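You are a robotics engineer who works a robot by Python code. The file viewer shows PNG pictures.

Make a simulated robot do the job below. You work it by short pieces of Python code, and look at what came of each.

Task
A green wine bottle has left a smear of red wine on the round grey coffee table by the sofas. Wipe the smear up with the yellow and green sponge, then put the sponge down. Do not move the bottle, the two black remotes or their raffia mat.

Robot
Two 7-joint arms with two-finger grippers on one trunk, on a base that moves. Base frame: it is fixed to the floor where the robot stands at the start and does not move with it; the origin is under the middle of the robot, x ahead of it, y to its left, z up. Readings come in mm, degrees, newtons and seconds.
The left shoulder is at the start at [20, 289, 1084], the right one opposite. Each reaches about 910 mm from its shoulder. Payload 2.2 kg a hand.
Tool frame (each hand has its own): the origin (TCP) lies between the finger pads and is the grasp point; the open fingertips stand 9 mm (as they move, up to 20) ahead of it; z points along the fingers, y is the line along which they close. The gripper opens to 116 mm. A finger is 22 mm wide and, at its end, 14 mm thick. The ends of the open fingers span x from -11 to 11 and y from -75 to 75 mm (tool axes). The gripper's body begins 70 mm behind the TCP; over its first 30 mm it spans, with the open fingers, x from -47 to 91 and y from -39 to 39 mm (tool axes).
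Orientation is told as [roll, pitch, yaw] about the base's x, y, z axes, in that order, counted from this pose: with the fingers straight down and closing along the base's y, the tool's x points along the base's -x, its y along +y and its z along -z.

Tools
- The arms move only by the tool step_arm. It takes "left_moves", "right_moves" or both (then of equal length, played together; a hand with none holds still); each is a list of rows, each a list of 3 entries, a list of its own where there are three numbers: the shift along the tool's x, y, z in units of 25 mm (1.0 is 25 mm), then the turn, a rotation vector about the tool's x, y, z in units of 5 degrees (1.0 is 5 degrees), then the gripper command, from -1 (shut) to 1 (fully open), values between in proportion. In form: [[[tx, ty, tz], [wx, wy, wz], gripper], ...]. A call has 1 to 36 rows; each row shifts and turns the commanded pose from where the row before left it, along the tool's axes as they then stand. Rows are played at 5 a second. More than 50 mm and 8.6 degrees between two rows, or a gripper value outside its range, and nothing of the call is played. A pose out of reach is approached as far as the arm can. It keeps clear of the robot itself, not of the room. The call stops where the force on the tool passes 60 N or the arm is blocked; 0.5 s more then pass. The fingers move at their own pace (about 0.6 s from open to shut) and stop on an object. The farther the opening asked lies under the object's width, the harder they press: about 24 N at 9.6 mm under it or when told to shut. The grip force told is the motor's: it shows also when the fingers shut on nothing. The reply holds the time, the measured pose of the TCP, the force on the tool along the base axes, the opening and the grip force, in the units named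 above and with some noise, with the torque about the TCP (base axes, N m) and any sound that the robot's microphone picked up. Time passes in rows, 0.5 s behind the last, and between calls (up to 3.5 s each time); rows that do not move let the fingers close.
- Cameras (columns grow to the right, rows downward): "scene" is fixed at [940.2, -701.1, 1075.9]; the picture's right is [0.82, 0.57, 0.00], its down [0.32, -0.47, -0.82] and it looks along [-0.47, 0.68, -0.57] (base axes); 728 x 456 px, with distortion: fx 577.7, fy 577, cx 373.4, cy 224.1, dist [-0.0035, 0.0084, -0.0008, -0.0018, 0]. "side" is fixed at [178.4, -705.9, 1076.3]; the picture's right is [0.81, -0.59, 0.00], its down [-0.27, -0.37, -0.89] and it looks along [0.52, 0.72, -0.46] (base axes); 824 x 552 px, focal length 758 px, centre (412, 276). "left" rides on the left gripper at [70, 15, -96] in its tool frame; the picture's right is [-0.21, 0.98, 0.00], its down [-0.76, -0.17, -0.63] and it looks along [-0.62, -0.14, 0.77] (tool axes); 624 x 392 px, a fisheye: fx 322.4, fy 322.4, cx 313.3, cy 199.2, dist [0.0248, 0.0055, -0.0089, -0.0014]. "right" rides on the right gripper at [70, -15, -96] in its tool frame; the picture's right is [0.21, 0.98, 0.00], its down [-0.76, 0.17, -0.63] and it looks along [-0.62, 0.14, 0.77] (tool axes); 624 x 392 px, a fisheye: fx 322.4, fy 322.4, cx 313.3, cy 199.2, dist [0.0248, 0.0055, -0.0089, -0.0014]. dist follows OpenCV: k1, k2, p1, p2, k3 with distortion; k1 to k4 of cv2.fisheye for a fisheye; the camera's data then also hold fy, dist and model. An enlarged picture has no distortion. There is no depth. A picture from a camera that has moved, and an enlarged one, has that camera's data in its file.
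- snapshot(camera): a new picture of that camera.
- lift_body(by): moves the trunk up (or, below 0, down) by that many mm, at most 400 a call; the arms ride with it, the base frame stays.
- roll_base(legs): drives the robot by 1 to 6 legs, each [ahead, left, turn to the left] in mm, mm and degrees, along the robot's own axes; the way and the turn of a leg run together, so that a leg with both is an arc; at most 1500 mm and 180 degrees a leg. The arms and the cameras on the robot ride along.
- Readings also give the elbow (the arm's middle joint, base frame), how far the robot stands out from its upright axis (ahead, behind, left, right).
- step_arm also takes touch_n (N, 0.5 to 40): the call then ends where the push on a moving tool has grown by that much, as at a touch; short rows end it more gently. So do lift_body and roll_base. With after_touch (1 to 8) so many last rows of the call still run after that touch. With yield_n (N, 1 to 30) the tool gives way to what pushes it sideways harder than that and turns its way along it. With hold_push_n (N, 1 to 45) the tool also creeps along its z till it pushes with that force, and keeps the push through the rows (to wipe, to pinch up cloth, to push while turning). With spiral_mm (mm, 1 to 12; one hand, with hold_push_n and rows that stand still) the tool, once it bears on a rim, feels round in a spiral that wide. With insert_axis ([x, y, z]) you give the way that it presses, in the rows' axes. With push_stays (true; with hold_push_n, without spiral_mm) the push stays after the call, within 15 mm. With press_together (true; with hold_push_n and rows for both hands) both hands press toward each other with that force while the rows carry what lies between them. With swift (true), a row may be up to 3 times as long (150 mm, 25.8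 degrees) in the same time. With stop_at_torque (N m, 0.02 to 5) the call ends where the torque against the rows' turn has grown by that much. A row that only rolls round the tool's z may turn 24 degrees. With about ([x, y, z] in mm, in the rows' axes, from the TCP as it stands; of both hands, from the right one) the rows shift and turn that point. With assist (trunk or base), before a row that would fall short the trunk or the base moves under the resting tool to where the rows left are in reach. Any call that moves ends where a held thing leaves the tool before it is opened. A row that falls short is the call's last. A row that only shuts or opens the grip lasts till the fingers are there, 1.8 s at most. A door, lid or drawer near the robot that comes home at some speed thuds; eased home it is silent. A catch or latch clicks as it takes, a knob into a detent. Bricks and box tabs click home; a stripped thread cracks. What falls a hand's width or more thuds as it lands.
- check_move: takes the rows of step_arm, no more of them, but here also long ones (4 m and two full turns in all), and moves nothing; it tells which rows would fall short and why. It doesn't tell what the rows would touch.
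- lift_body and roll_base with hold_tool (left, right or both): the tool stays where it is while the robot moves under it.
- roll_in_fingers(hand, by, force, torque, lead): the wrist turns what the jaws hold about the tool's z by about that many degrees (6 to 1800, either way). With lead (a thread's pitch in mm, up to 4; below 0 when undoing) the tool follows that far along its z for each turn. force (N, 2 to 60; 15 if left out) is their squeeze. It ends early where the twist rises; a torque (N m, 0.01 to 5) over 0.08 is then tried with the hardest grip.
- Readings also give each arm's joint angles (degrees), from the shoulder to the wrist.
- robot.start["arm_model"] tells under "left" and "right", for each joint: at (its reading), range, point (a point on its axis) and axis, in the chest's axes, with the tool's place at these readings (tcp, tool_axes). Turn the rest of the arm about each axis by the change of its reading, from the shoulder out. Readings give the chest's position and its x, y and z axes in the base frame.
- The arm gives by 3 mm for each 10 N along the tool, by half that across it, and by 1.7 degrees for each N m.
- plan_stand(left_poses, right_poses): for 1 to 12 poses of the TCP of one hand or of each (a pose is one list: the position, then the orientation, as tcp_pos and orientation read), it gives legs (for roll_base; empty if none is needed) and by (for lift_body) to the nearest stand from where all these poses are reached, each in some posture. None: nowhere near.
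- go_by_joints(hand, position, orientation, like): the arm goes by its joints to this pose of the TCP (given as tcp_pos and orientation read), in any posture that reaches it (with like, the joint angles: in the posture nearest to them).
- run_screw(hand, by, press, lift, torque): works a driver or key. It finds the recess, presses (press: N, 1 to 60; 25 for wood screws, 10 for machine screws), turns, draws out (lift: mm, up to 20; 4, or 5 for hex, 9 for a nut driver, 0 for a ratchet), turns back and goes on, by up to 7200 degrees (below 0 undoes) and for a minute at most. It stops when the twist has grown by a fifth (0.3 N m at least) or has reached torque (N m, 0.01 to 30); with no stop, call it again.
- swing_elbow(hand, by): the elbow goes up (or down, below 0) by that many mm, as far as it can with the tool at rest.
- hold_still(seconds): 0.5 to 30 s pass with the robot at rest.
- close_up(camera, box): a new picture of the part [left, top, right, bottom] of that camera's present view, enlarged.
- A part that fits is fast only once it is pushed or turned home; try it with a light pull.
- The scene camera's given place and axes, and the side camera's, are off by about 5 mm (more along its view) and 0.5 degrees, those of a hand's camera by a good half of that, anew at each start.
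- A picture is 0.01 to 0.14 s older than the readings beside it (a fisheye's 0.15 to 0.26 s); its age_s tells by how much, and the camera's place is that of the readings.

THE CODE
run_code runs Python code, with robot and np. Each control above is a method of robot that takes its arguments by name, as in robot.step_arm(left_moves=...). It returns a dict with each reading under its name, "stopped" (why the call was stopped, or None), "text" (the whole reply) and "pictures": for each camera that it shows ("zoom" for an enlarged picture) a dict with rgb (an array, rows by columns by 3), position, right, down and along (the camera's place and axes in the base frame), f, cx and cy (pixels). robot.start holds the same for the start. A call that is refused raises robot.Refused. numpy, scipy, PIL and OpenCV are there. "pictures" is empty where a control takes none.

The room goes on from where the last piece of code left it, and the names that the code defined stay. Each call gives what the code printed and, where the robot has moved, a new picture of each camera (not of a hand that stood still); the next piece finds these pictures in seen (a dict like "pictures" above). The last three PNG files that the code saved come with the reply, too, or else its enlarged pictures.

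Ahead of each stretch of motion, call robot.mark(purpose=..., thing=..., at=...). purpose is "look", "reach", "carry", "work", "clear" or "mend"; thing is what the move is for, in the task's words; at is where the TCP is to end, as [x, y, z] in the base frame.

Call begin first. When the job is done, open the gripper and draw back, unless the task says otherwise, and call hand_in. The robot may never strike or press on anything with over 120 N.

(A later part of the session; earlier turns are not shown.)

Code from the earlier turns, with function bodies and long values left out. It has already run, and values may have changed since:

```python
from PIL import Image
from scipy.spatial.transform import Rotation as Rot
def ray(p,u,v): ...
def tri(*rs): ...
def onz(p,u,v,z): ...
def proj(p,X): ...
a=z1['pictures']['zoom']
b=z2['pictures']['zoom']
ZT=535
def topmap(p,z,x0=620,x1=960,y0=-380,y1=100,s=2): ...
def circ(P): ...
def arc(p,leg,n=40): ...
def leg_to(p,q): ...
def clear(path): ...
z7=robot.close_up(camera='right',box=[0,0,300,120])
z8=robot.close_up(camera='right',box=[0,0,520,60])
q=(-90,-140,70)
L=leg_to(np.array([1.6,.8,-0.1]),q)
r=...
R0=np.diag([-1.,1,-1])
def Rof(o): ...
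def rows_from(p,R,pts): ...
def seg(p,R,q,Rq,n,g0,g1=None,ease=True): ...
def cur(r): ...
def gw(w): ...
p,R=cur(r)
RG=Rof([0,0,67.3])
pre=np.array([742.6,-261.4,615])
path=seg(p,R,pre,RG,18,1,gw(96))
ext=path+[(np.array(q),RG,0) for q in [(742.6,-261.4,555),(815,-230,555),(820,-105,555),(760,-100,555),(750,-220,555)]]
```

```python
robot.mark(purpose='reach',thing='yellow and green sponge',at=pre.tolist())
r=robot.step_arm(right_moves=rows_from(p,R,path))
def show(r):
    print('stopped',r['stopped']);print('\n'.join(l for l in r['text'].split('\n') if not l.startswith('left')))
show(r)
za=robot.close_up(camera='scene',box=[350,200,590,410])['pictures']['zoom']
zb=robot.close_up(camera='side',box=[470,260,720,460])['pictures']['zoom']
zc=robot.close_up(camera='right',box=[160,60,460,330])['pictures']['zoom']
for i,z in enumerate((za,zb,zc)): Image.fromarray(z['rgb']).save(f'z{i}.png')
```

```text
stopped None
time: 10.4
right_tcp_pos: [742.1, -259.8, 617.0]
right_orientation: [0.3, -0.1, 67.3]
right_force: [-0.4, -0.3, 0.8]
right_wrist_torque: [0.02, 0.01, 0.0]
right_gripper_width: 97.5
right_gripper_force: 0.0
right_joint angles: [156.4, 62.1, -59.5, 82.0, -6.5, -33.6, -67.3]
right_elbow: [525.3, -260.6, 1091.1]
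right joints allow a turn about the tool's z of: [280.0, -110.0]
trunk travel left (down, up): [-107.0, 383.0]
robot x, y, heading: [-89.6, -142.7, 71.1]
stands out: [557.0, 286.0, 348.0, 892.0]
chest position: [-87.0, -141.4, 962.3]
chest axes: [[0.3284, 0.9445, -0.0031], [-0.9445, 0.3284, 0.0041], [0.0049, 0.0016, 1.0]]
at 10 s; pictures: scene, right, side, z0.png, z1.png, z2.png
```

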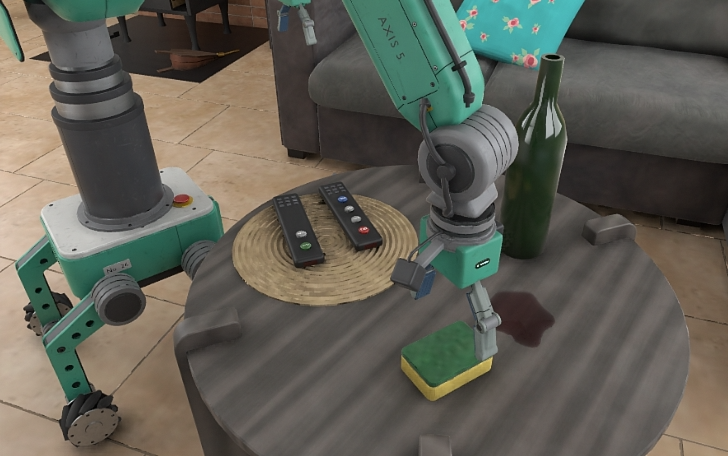

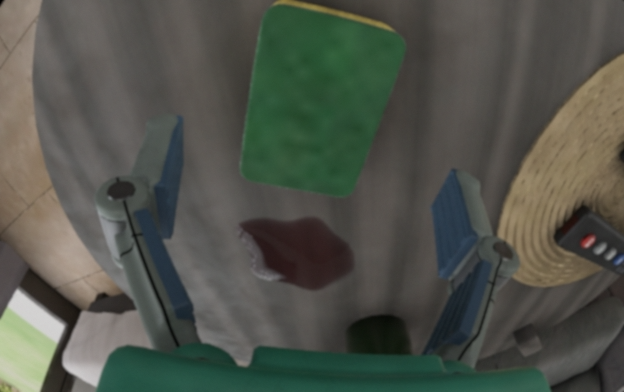

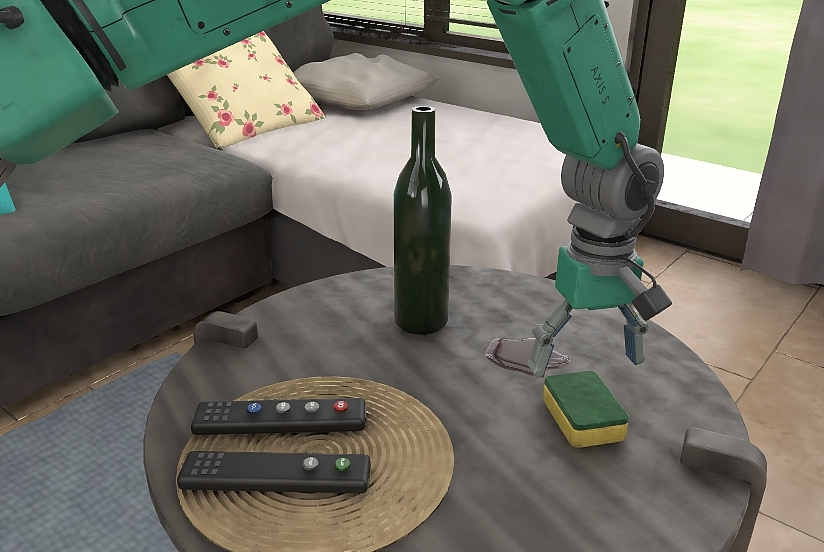

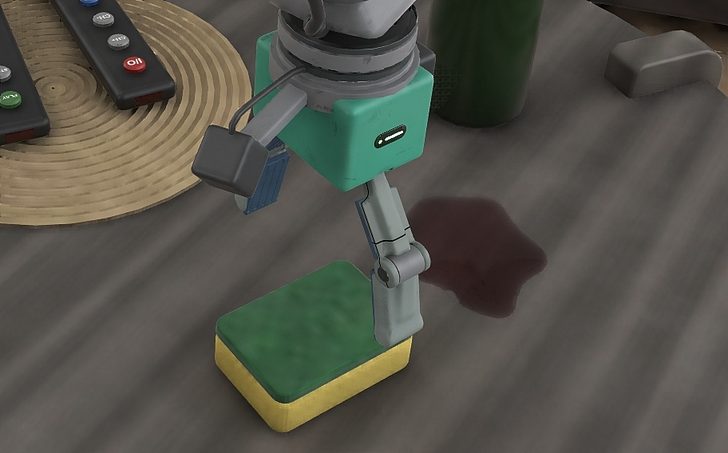

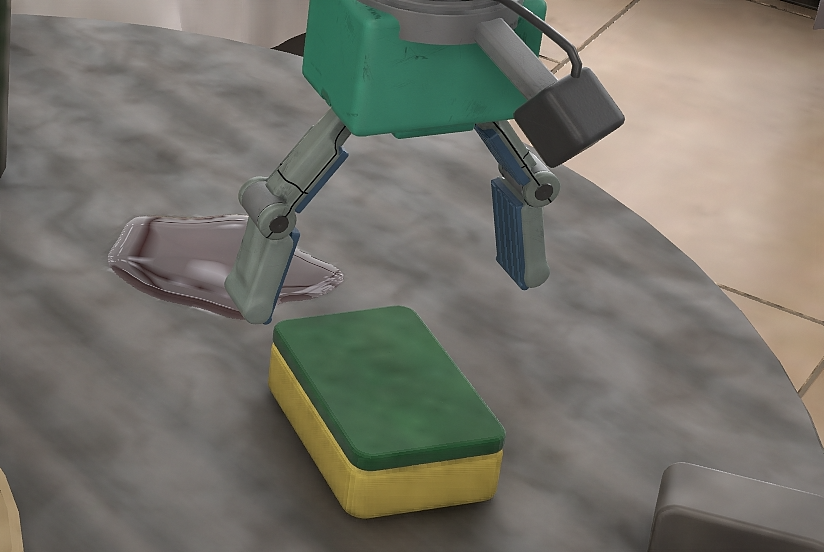

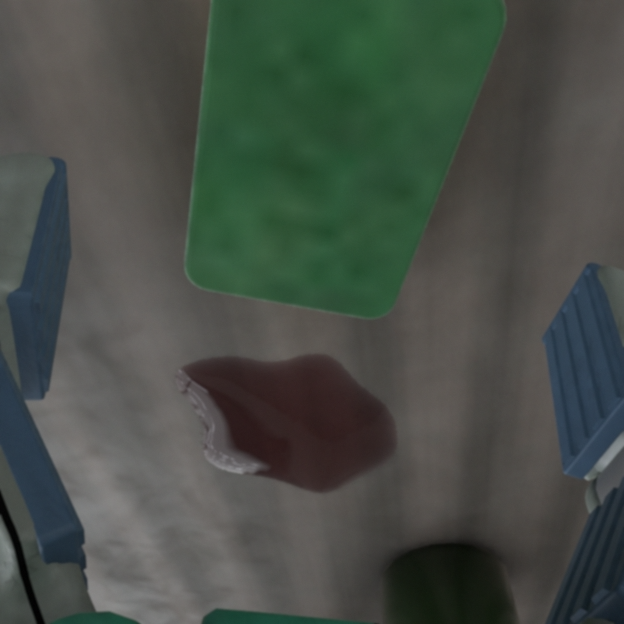

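```python
h=seen['right']
pts=[((89,258),(476,422),(409,34)),((284,158),(347,224),(351,199)),((396,259),(545,197),(238,179)),((195,374),(690,388),(266,2))]
CC=[]
for u,v,t in pts:
    X,e=tri(ray(a,*u),ray(b,*v),ray(h,*t));print(X,e,onz(h,*t,566));CC.append(onz(h,*t,566))
CC=np.array(CC);print(CC.mean(0),[np.linalg.norm(CC[i]-CC[(i+1)%4]).round(1) for i in range(4)])
# fingertip check
p,R=cur(r)
for sy in(1,-1):
  for sx in (11,-11):
    X=p+R@[sx,sy*48.7,12];print(sy,sx,X,proj(za,X),proj(zb,X),proj(zc,X))
Image.fromarray(topmap(h,ZT)).save('m1.png')
Image.fromarray(topmap(zc,ZT)).save('m2.png')
```

```text
[ 694.2 -295.1  567.1] [4.3, 1.4, 3.5] [ 692.3 -298.   566. ]
[ 730.9 -207.3  567.1] [2.5, 2.3, 0.8] [ 730.1 -206.6  566. ]
[ 790.2 -232.5  567.3] [3.4, 2.5, 2.0] [ 792.  -233.2  566. ]
[ 753.1 -319.1  566.6] [3.8, 1.9, 3.3] [ 752.7 -322.3  566. ]
[ 741.8 -265.   566. ] [np.float64(98.9), np.float64(67.4), np.float64(97.4), np.float64(65.0)]
1 11 [ 692.9 -251.1  605.2] [[247.9 227.9]] [[285.1 322.6]] [[552.8 257. ]]
1 -11 [ 701.4 -230.8  605.3] [[279.5 213.4]] [[263.6 291.3]] [[511.2 331.4]]
-1 11 [ 782.7 -288.7  604.7] [[363.5 340.9]] [[513.8 290.6]] [[ 98.6 167.6]]
-1 -11 [ 791.2 -268.4  604.8] [[396.7 323. ]] [[487.7 260.7]] [[100.4 259.1]]
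at 10 s; pictures: m1.png, m2.png
```

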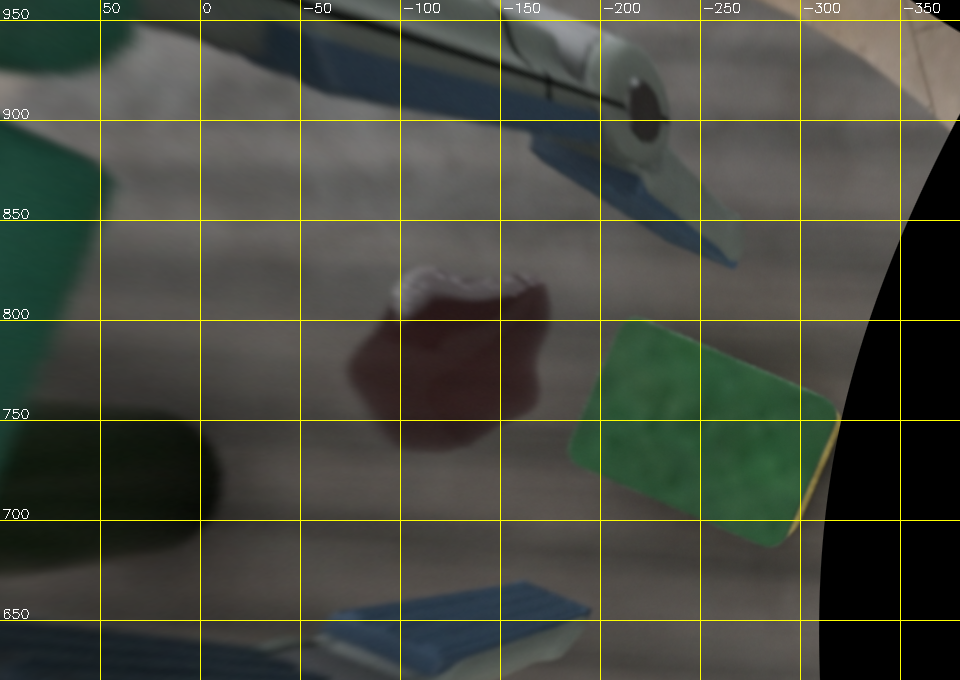

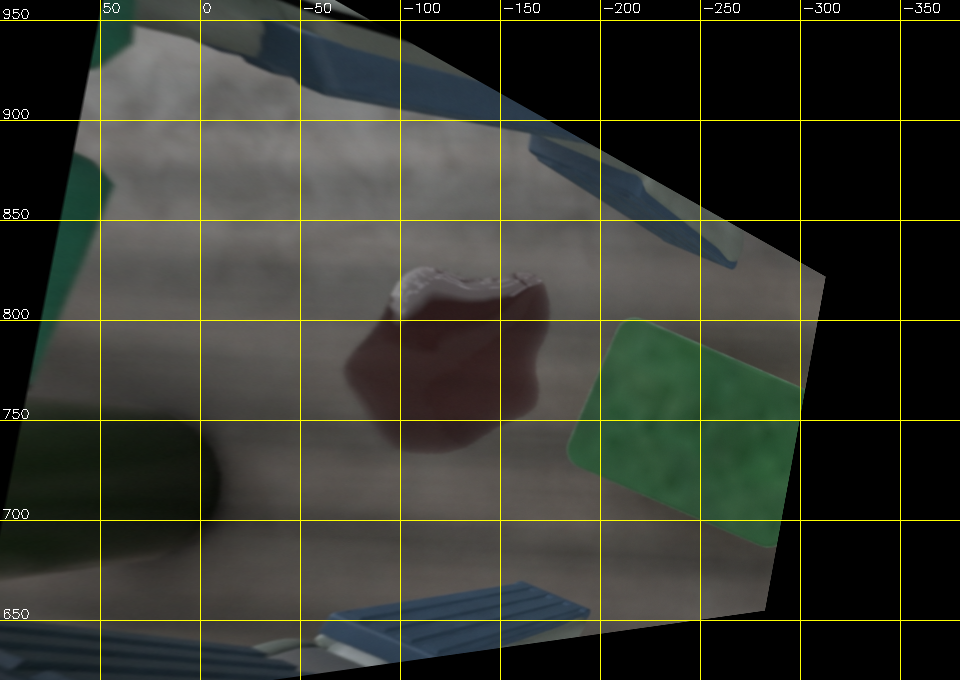

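```python
G=np.array([742,-263,562.])
p,R=cur(r)
robot.mark(purpose='reach',thing='yellow and green sponge',at=G.tolist())
GR=gw(52)
path=seg(p,R,G,RG,5,gw(96),gw(86))+[(G,RG,GR)]
r=robot.step_arm(right_moves=rows_from(p,R,path));show(r)
def looks(b1=[380,240,590,410],b2=[460,290,690,460],b3=[120,0,520,330]):
    global za,zb,zc
    za=robot.close_up(camera='scene',box=b1)['pictures']['zoom']
    zb=robot.close_up(camera='side',box=b2)['pictures']['zoom']
    zc=robot.close_up(camera='right',box=b3)['pictures']['zoom']
    for i,z in enumerate((za,zb,zc)): Image.fromarray(z['rgb']).save(f'z{i}.png')
looks()
```

```text
stopped None
time: 12.4
right_tcp_pos: [744.4, -264.3, 560.9]
right_orientation: [-0.2, 0.1, 67.3]
right_force: [-1.0, -0.5, 1.4]
right_wrist_torque: [-0.01, 0.0, -0.01]
right_gripper_width: 53.3
right_gripper_force: 4.1
right_joint angles: [149.4, 69.1, -52.4, 77.6, -9.9, -30.3, -65.3]
right_elbow: [540.7, -266.4, 1042.7]
right joints allow a turn about the tool's z of: [280.0, -120.0]
trunk travel left (down, up): [-107.0, 383.0]
robot x, y, heading: [-89.6, -142.6, 71.1]
stands out: [557.0, 286.0, 348.0, 884.0]
chest position: [-86.9, -141.5, 962.3]
chest axes: [[0.3284, 0.9445, -0.0031], [-0.9445, 0.3284, 0.0043], [0.0051, 0.0015, 1.0]]
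at 12 s; pictures: scene, right, side, z0.png, z1.png, z2.png
```

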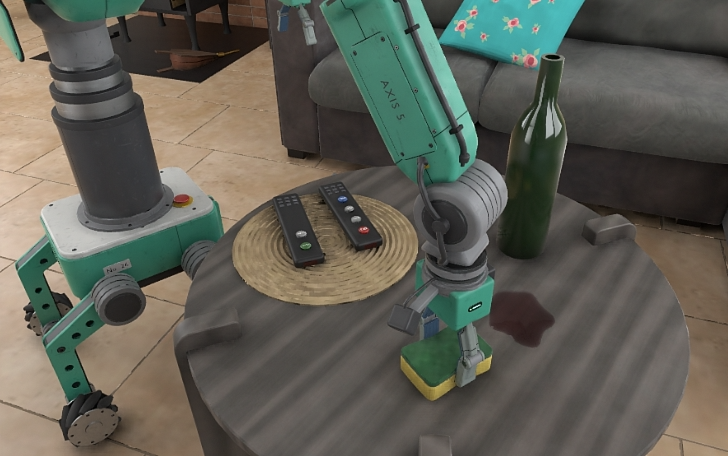

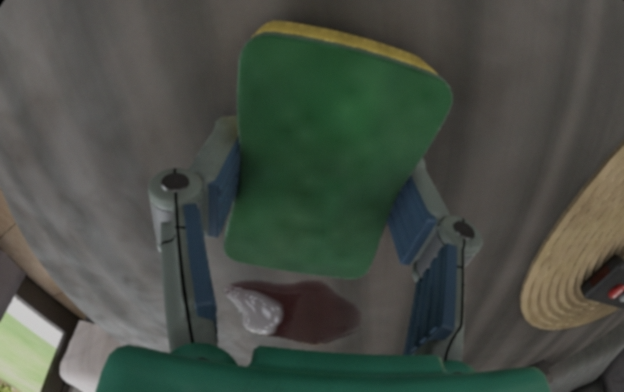

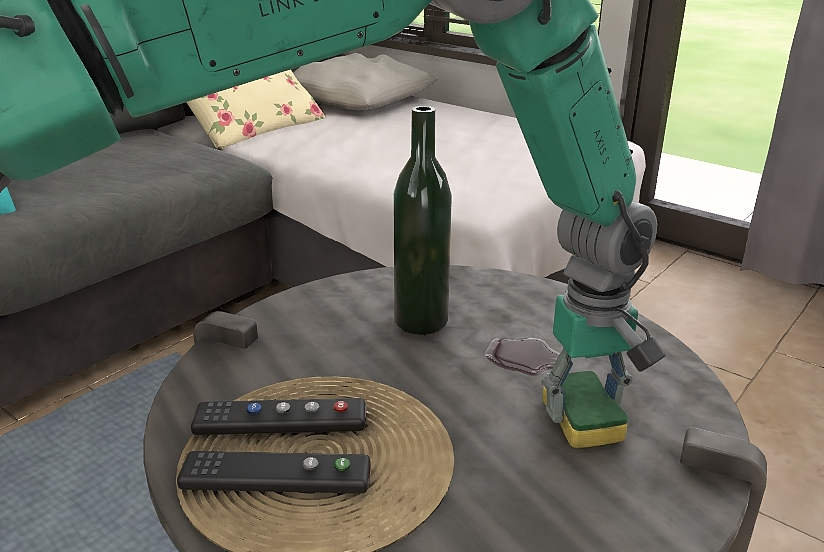

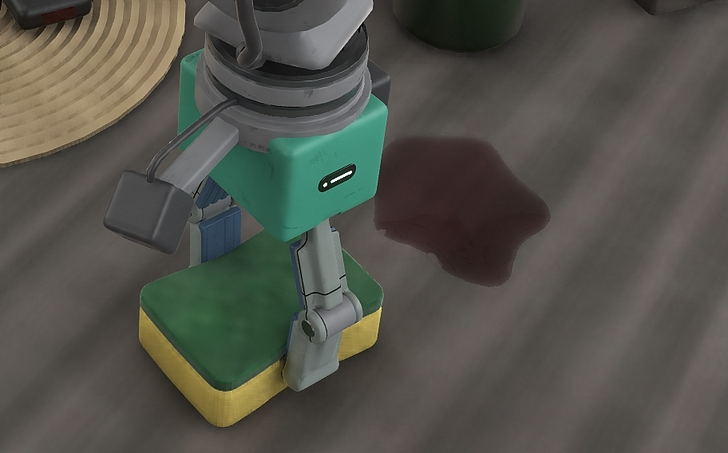

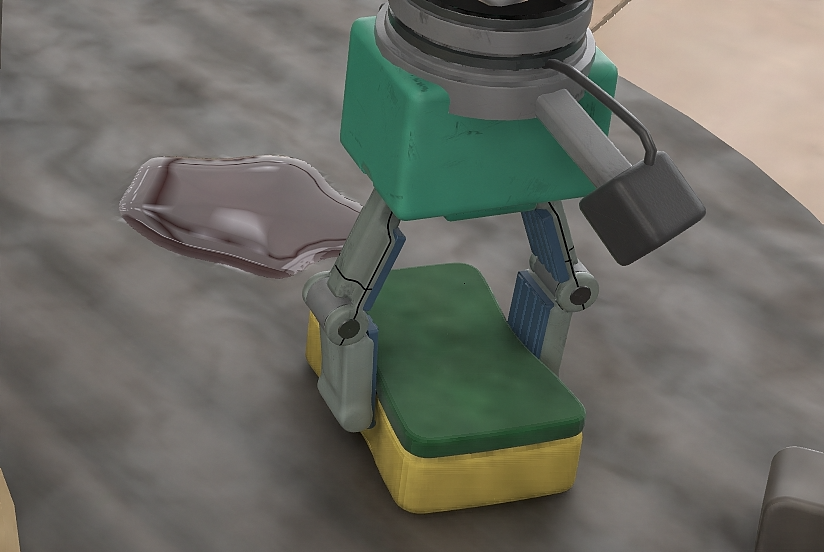

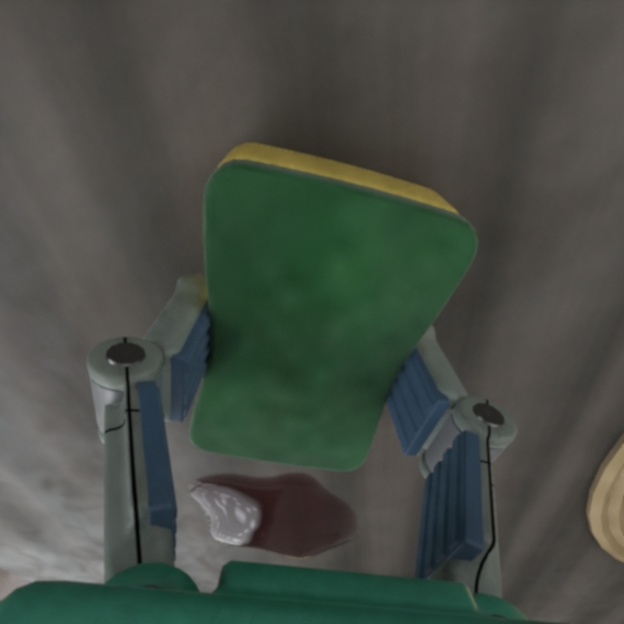

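```python
O=np.array([744,-264.]);es=np.array([0.923,-0.385]);et=np.array([0.385,0.923])
def st(s,t,z): return np.r_[O+s*es+t*et,z]
def poly(p,pts,step,g,R):
    o=[]
    for q in pts:
        n=max(1,int(np.ceil(np.linalg.norm(q-p)/step)))
        o+=seg(p,R,q,R,n,g,ease=False);p=q
    return o
GR=gw(43)
p,R=cur(r)
e=st(12,160,p[2])
path=[(p,RG,GR)]+poly(p,[st(12,45,p[2]),e],10,GR,RG)
robot.mark(purpose='work',thing='smear of red wine',at=e.tolist())
r=robot.step_arm(right_moves=rows_from(p,RG,path),hold_push_n=5);show(r)
looks([430,230,640,400],[440,280,670,450])
```

```text
stopped None
time: 17.7
right_tcp_pos: [815.6, -123.4, 556.0]
right_orientation: [-0.1, 0.4, 67.3]
right_force: [-1.3, -3.6, 5.1]
right_wrist_torque: [-0.05, -0.02, 0.0]
right_gripper_width: 44.9
right_gripper_force: 6.4
right_joint angles: [105.4, 65.6, -3.9, 49.6, -14.3, -47.5, -51.9]
right_elbow: [548.8, -186.6, 971.6]
right joints allow a turn about the tool's z of: [250.0, -130.0]
trunk travel left (down, up): [-107.0, 383.0]
robot x, y, heading: [-89.6, -142.7, 71.1]
stands out: [557.0, 286.0, 349.0, 909.0]
chest position: [-89.2, -142.1, 962.2]
chest axes: [[0.3285, 0.9445, -0.0031], [-0.9445, 0.3286, 0.0033], [0.0041, 0.0019, 1.0]]
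at 18 s; pictures: scene, right, side, z0.png, z1.png, z2.png
```

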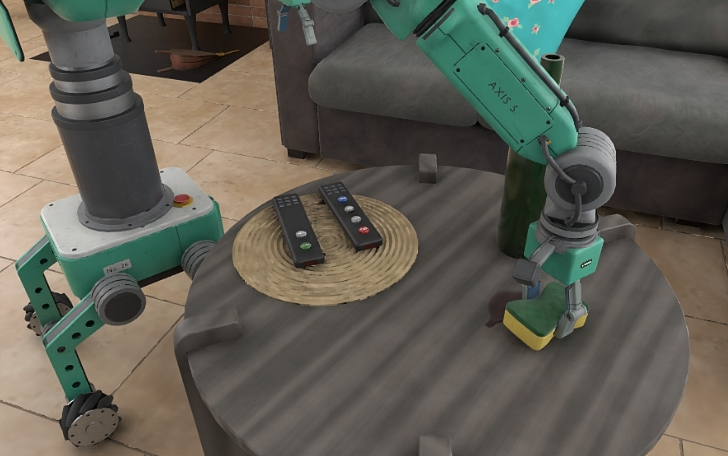

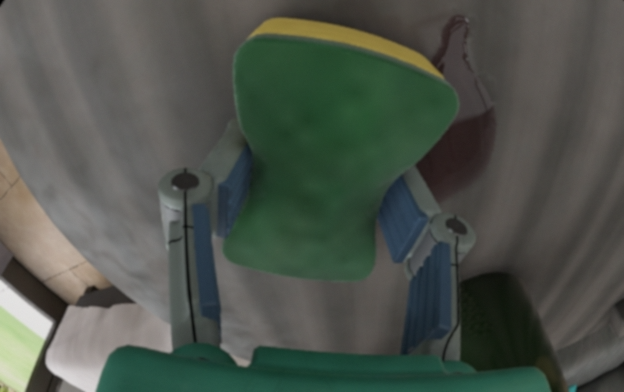

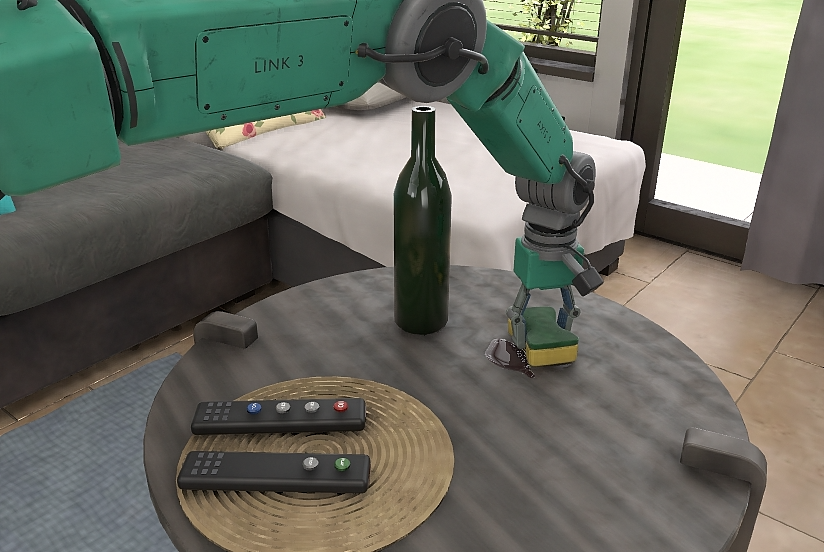

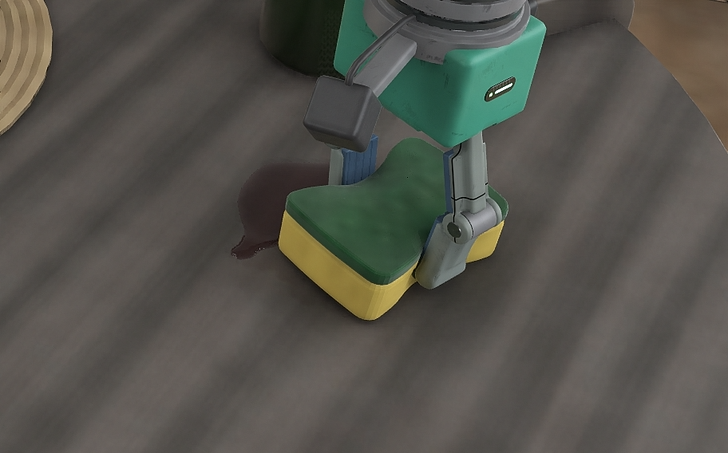

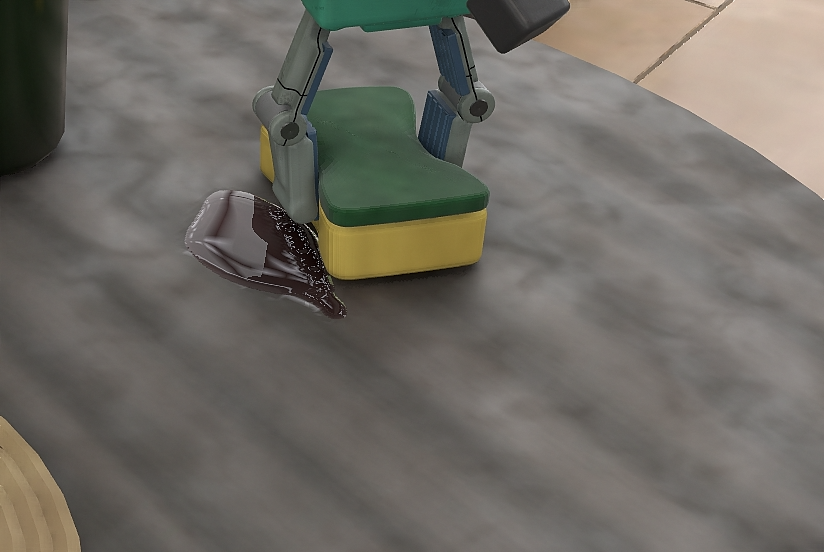

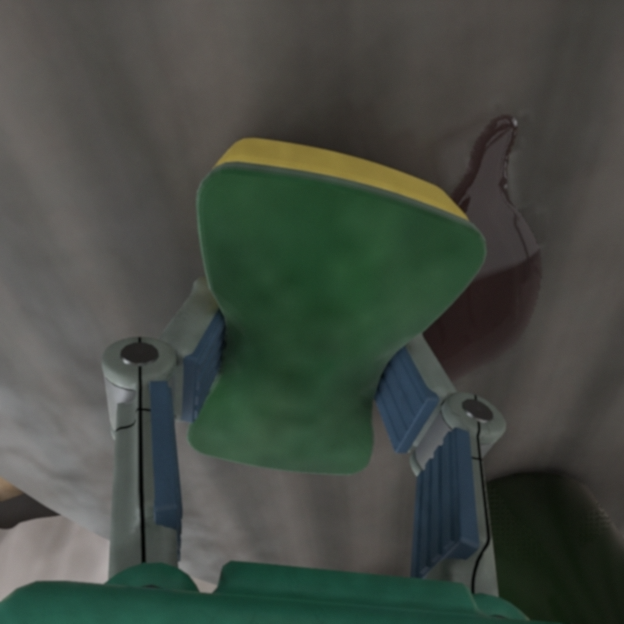

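```python
for u in [(186,240),(215,190),(260,195),(345,317),(230,280)]:
    X=onz(zb,*u,ZT);print(X,((X[:2]-O)@es).round(),((X[:2]-O)@et).round())
p,R=cur(r);z=p[2]
e=st(-40,45,z)
path=poly(p,[st(-32,158,z),st(-44,153,z),st(-49,142,z),st(-46,90,z),e],10,GR,RG)
robot.mark(purpose='work',thing='smear of red wine',at=e.tolist())
r=robot.step_arm(right_moves=rows_from(p,RG,path),hold_push_n=4);show(r)
looks([430,240,640,400],[440,290,650,430],[120,60,520,360])
```

```text
[740.  -98.4 535. ] -67.0 151.0
[774.2 -77.3 535. ] -44.0 184.0
[786.5 -91.1 535. ] -27.0 176.0
[ 753.8 -173.8  535. ] -26.0 87.0
[ 735.3 -129.7  535. ] -60.0 121.0
stopped None
time: 22.1
right_tcp_pos: [724.5, -204.1, 558.2]
right_orientation: [0.0, -0.1, 67.4]
right_force: [-0.3, 2.1, 3.4]
right_wrist_torque: [0.07, 0.0, 0.0]
right_gripper_width: 44.9
right_gripper_force: 5.9
right_joint angles: [142.9, 65.9, -42.1, 82.5, -17.0, -27.3, -53.5]
right_elbow: [541.2, -241.1, 1053.6]
right joints allow a turn about the tool's z of: [280.0, -140.0]
trunk travel left (down, up): [-107.0, 383.0]
robot x, y, heading: [-89.6, -142.6, 71.1]
stands out: [557.0, 286.0, 349.0, 849.0]
chest position: [-89.0, -142.2, 962.2]
chest axes: [[0.3283, 0.9446, -0.0031], [-0.9446, 0.3283, 0.0035], [0.0043, 0.0018, 1.0]]
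at 22 s; pictures: scene, right, side, z0.png, z1.png, z2.png
```

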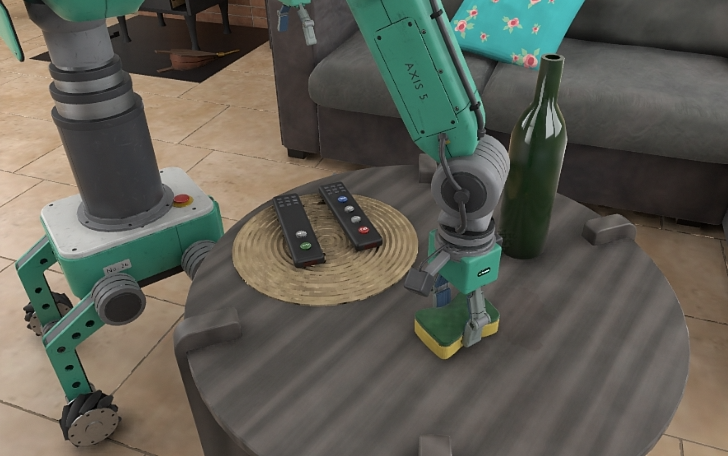

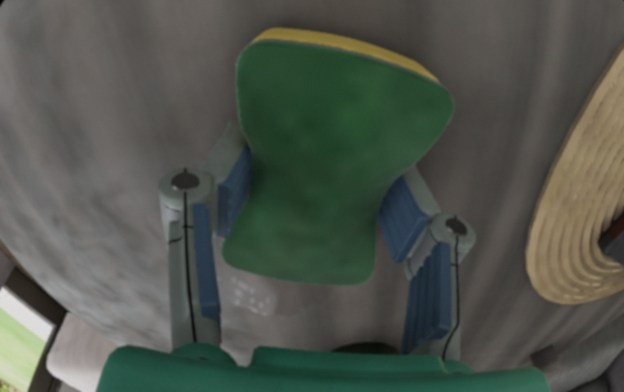

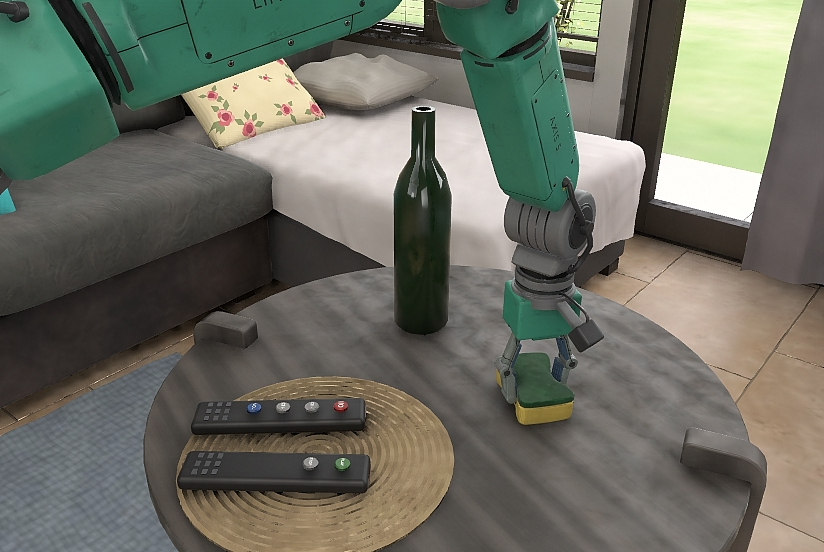

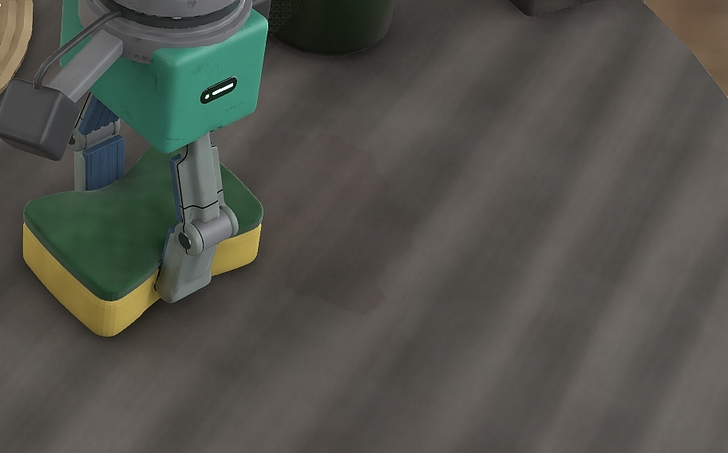

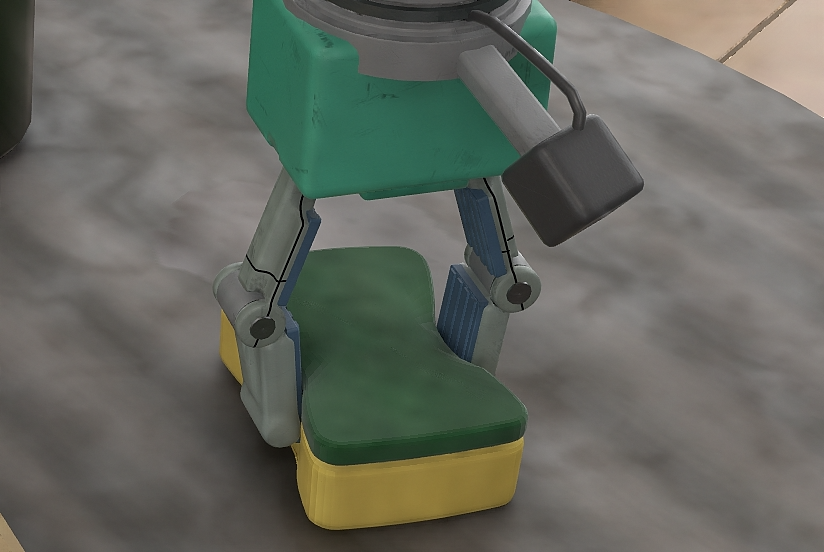

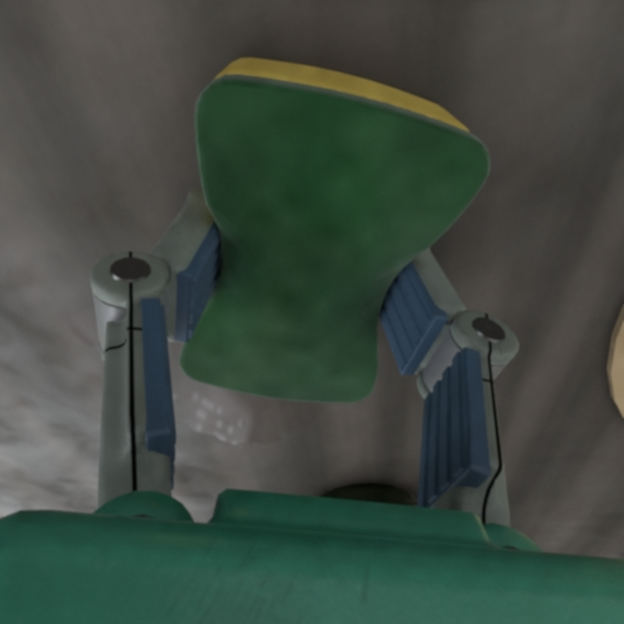

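```python
from scipy.ndimage import gaussian_filter as gf
def film(n=6,box=[440,255,600,375],name='f'):
    zs=[robot.close_up(camera='scene',box=box)['pictures']['zoom'] for _ in range(n)]
    im=np.mean([z['rgb'].astype(float) for z in zs],0)
    red=gf((im[...,0]-im[...,1])/(im.sum(2)/3+1),2)
    m=np.median(red);print('median',m)
    v=np.clip((red-m)*2500+100,0,255).astype(np.uint8)
    z=dict(zs[0]);z['rgb']=np.dstack([v]*3)
    Image.fromarray(topmap(z,ZT,660,900,-300,0,3)).save(name+'_red.png')
    z2_=dict(zs[0]);z2_['rgb']=np.clip((im-np.median(im))*4+128,0,255).astype(np.uint8)
    Image.fromarray(z2_['rgb']).save(name+'_c.png')
    return red-m,im,zs[0]
f1=film()
Image.fromarray(robot.close_up(camera='right',box=[200,250,400,360])['pictures']['zoom']['rgb']).save('z2.png')
```

```text
median 0.04523269820861038
at 22 s; pictures: f_red.png, f_c.png, z2.png
```

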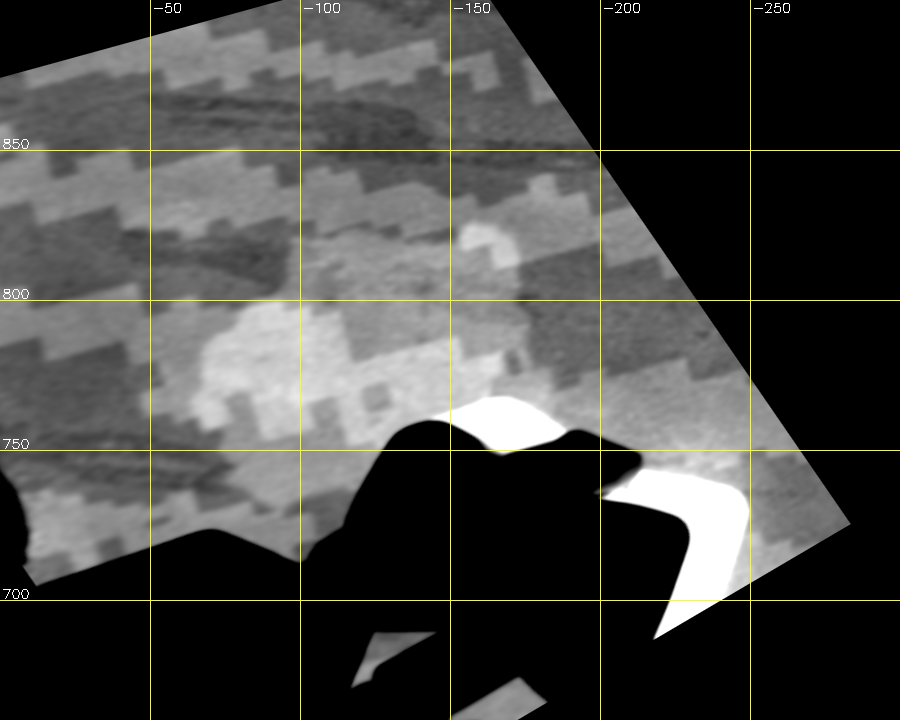

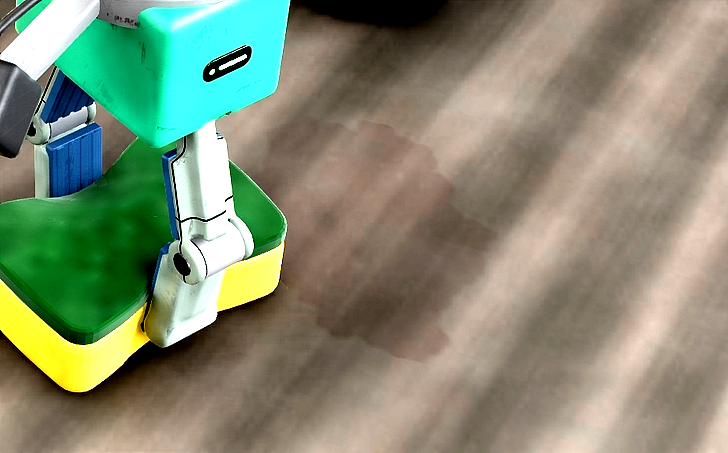

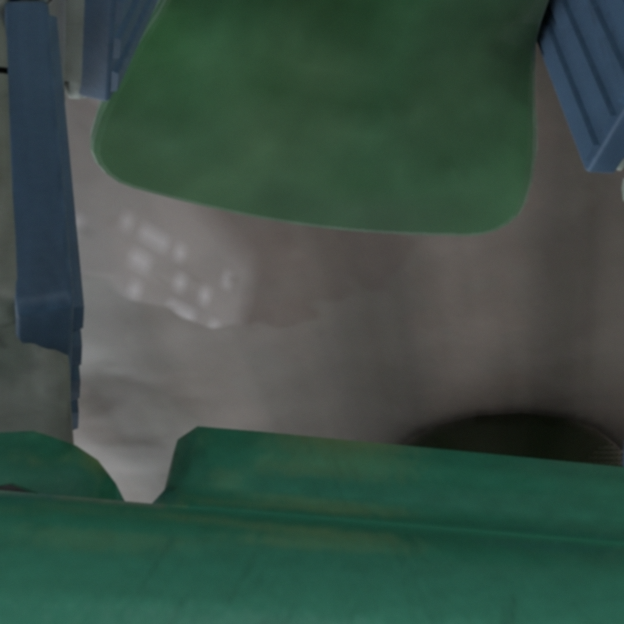

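```python
p,R=cur(r);z=p[2]
e=st(12,35,z)
path=poly(p,[st(-47,95,z),st(-48,150,z),st(-36,172,z),st(-12,180,z),st(6,172,z),st(12,150,z),e],11,GR,RG)
print(len(path),min(np.linalg.norm(q[0][:2]-[721,17]) for q in path))
robot.mark(purpose='work',thing='smear of red wine',at=e.tolist())
r=robot.step_arm(right_moves=rows_from(p,RG,path),hold_push_n=4.5);show(r)
f2=film(2)
Image.fromarray(robot.close_up(camera='right',box=[200,250,430,360])['pictures']['zoom']['rgb']).save('z2.png')
```

```text
33 121.99260436600247
stopped None
time: 29.1
right_tcp_pos: [769.1, -235.4, 557.3]
right_orientation: [-0.1, -0.1, 67.4]
right_force: [0.6, 1.8, 3.7]
right_wrist_torque: [0.06, 0.01, -0.03]
right_gripper_width: 44.9
right_gripper_force: 6.2
right_joint angles: [140.7, 71.0, -40.3, 70.1, -14.6, -35.1, -60.0]
right_elbow: [544.6, -257.5, 1025.7]
right joints allow a turn about the tool's z of: [280.0, -130.0]
trunk travel left (down, up): [-107.0, 383.0]
robot x, y, heading: [-89.6, -142.6, 71.1]
stands out: [557.0, 286.0, 349.0, 901.0]
chest position: [-88.9, -142.2, 962.2]
chest axes: [[0.3283, 0.9446, -0.0032], [-0.9446, 0.3283, 0.0037], [0.0045, 0.0018, 1.0]]
median 0.04040544272573278
at 29 s; pictures: scene, right, side, f_red.png, f_c.png, z2.png
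```

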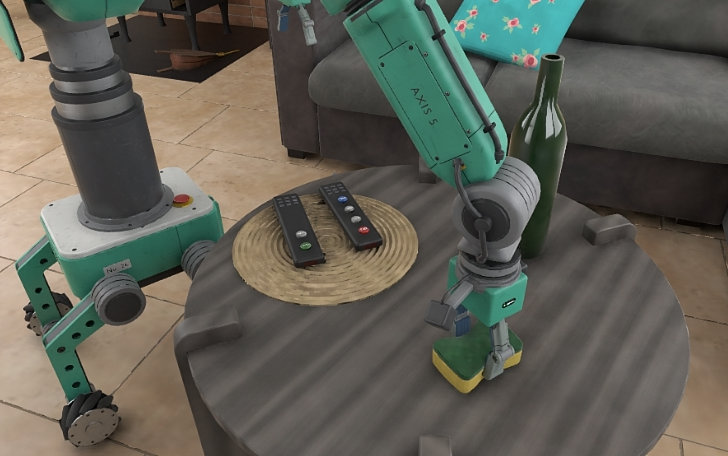

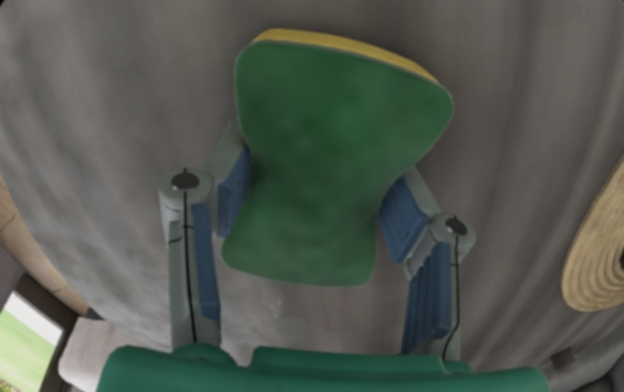

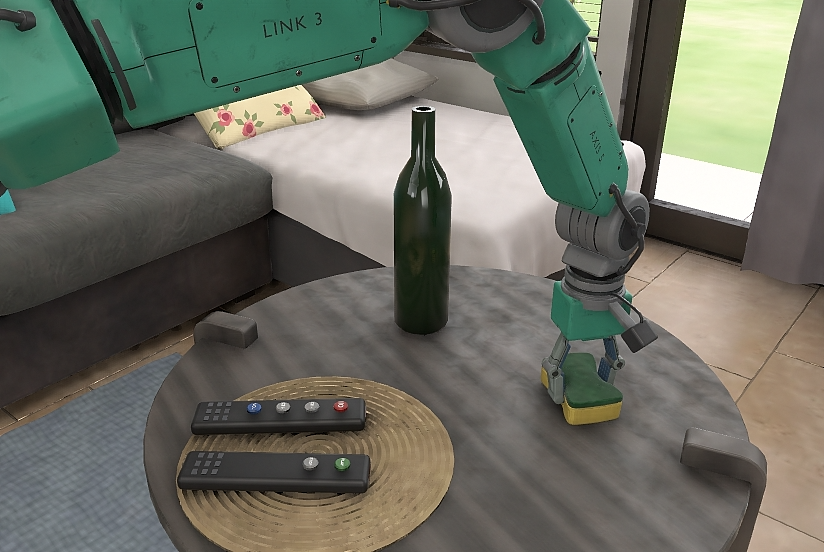

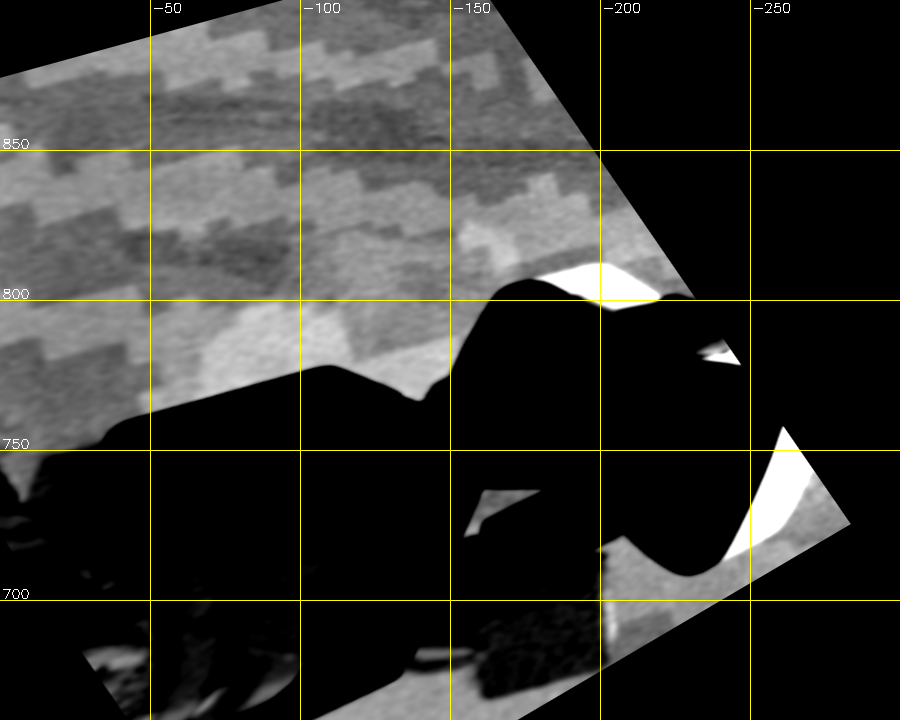

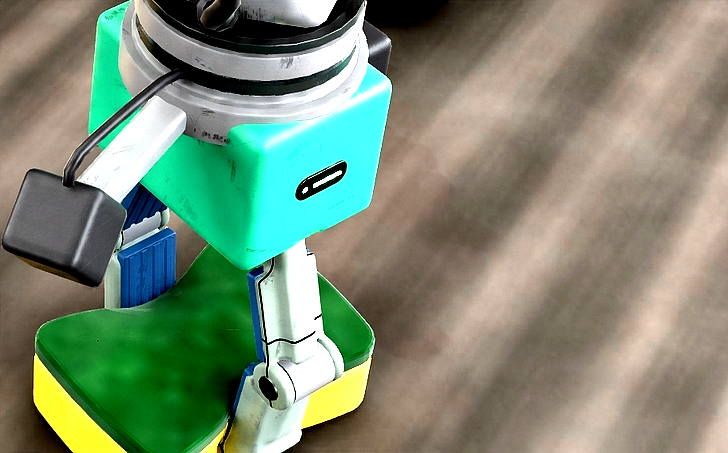

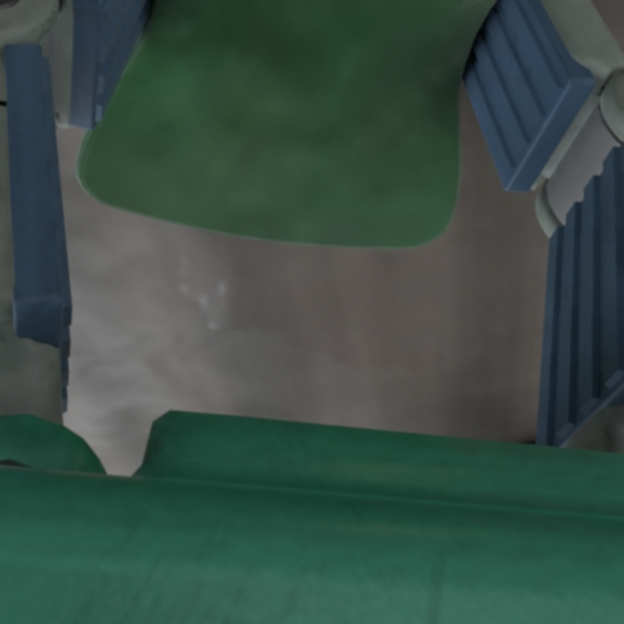

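```python
p,R=cur(r);z=p[2]
e=st(-14,0,z)
path=poly(p,[st(14,100,z),st(6,160,z),st(-12,176,z),st(-34,170,z),st(-44,150,z),st(-38,80,z),e],11.8,GR,RG)
print(len(path),min(np.linalg.norm(q[0][:2]-[721,17]) for q in path))
robot.mark(purpose='work',thing='smear of red wine',at=e.tolist())
r=robot.step_arm(right_moves=rows_from(p,RG,path),hold_push_n=4.5);show(r)
f3=film(2)
Image.fromarray(robot.close_up(camera='right',box=[200,250,430,360])['pictures']['zoom']['rgb']).save('z2.png')
```

```text
33 124.81088343570048
stopped None
time: 36.1
right_tcp_pos: [728.6, -259.5, 556.4]
right_orientation: [0.0, -0.1, 67.4]
right_force: [-0.1, 3.3, 3.9]
right_wrist_torque: [0.06, 0.01, -0.02]
right_gripper_width: 44.9
right_gripper_force: 6.2
right_joint angles: [151.8, 69.1, -53.3, 80.5, -13.5, -28.2, -62.2]
right_elbow: [538.4, -274.6, 1045.5]
right joints allow a turn about the tool's z of: [280.0, -120.0]
trunk travel left (down, up): [-107.0, 383.0]
robot x, y, heading: [-89.6, -142.6, 71.1]
stands out: [557.0, 286.0, 349.0, 871.0]
chest position: [-89.3, -142.3, 962.2]
chest axes: [[0.3283, 0.9446, -0.003], [-0.9446, 0.3283, 0.0033], [0.004, 0.0017, 1.0]]
median 0.04404381000274844
at 36 s; pictures: scene, right, side, f_red.png, f_c.png, z2.png
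```

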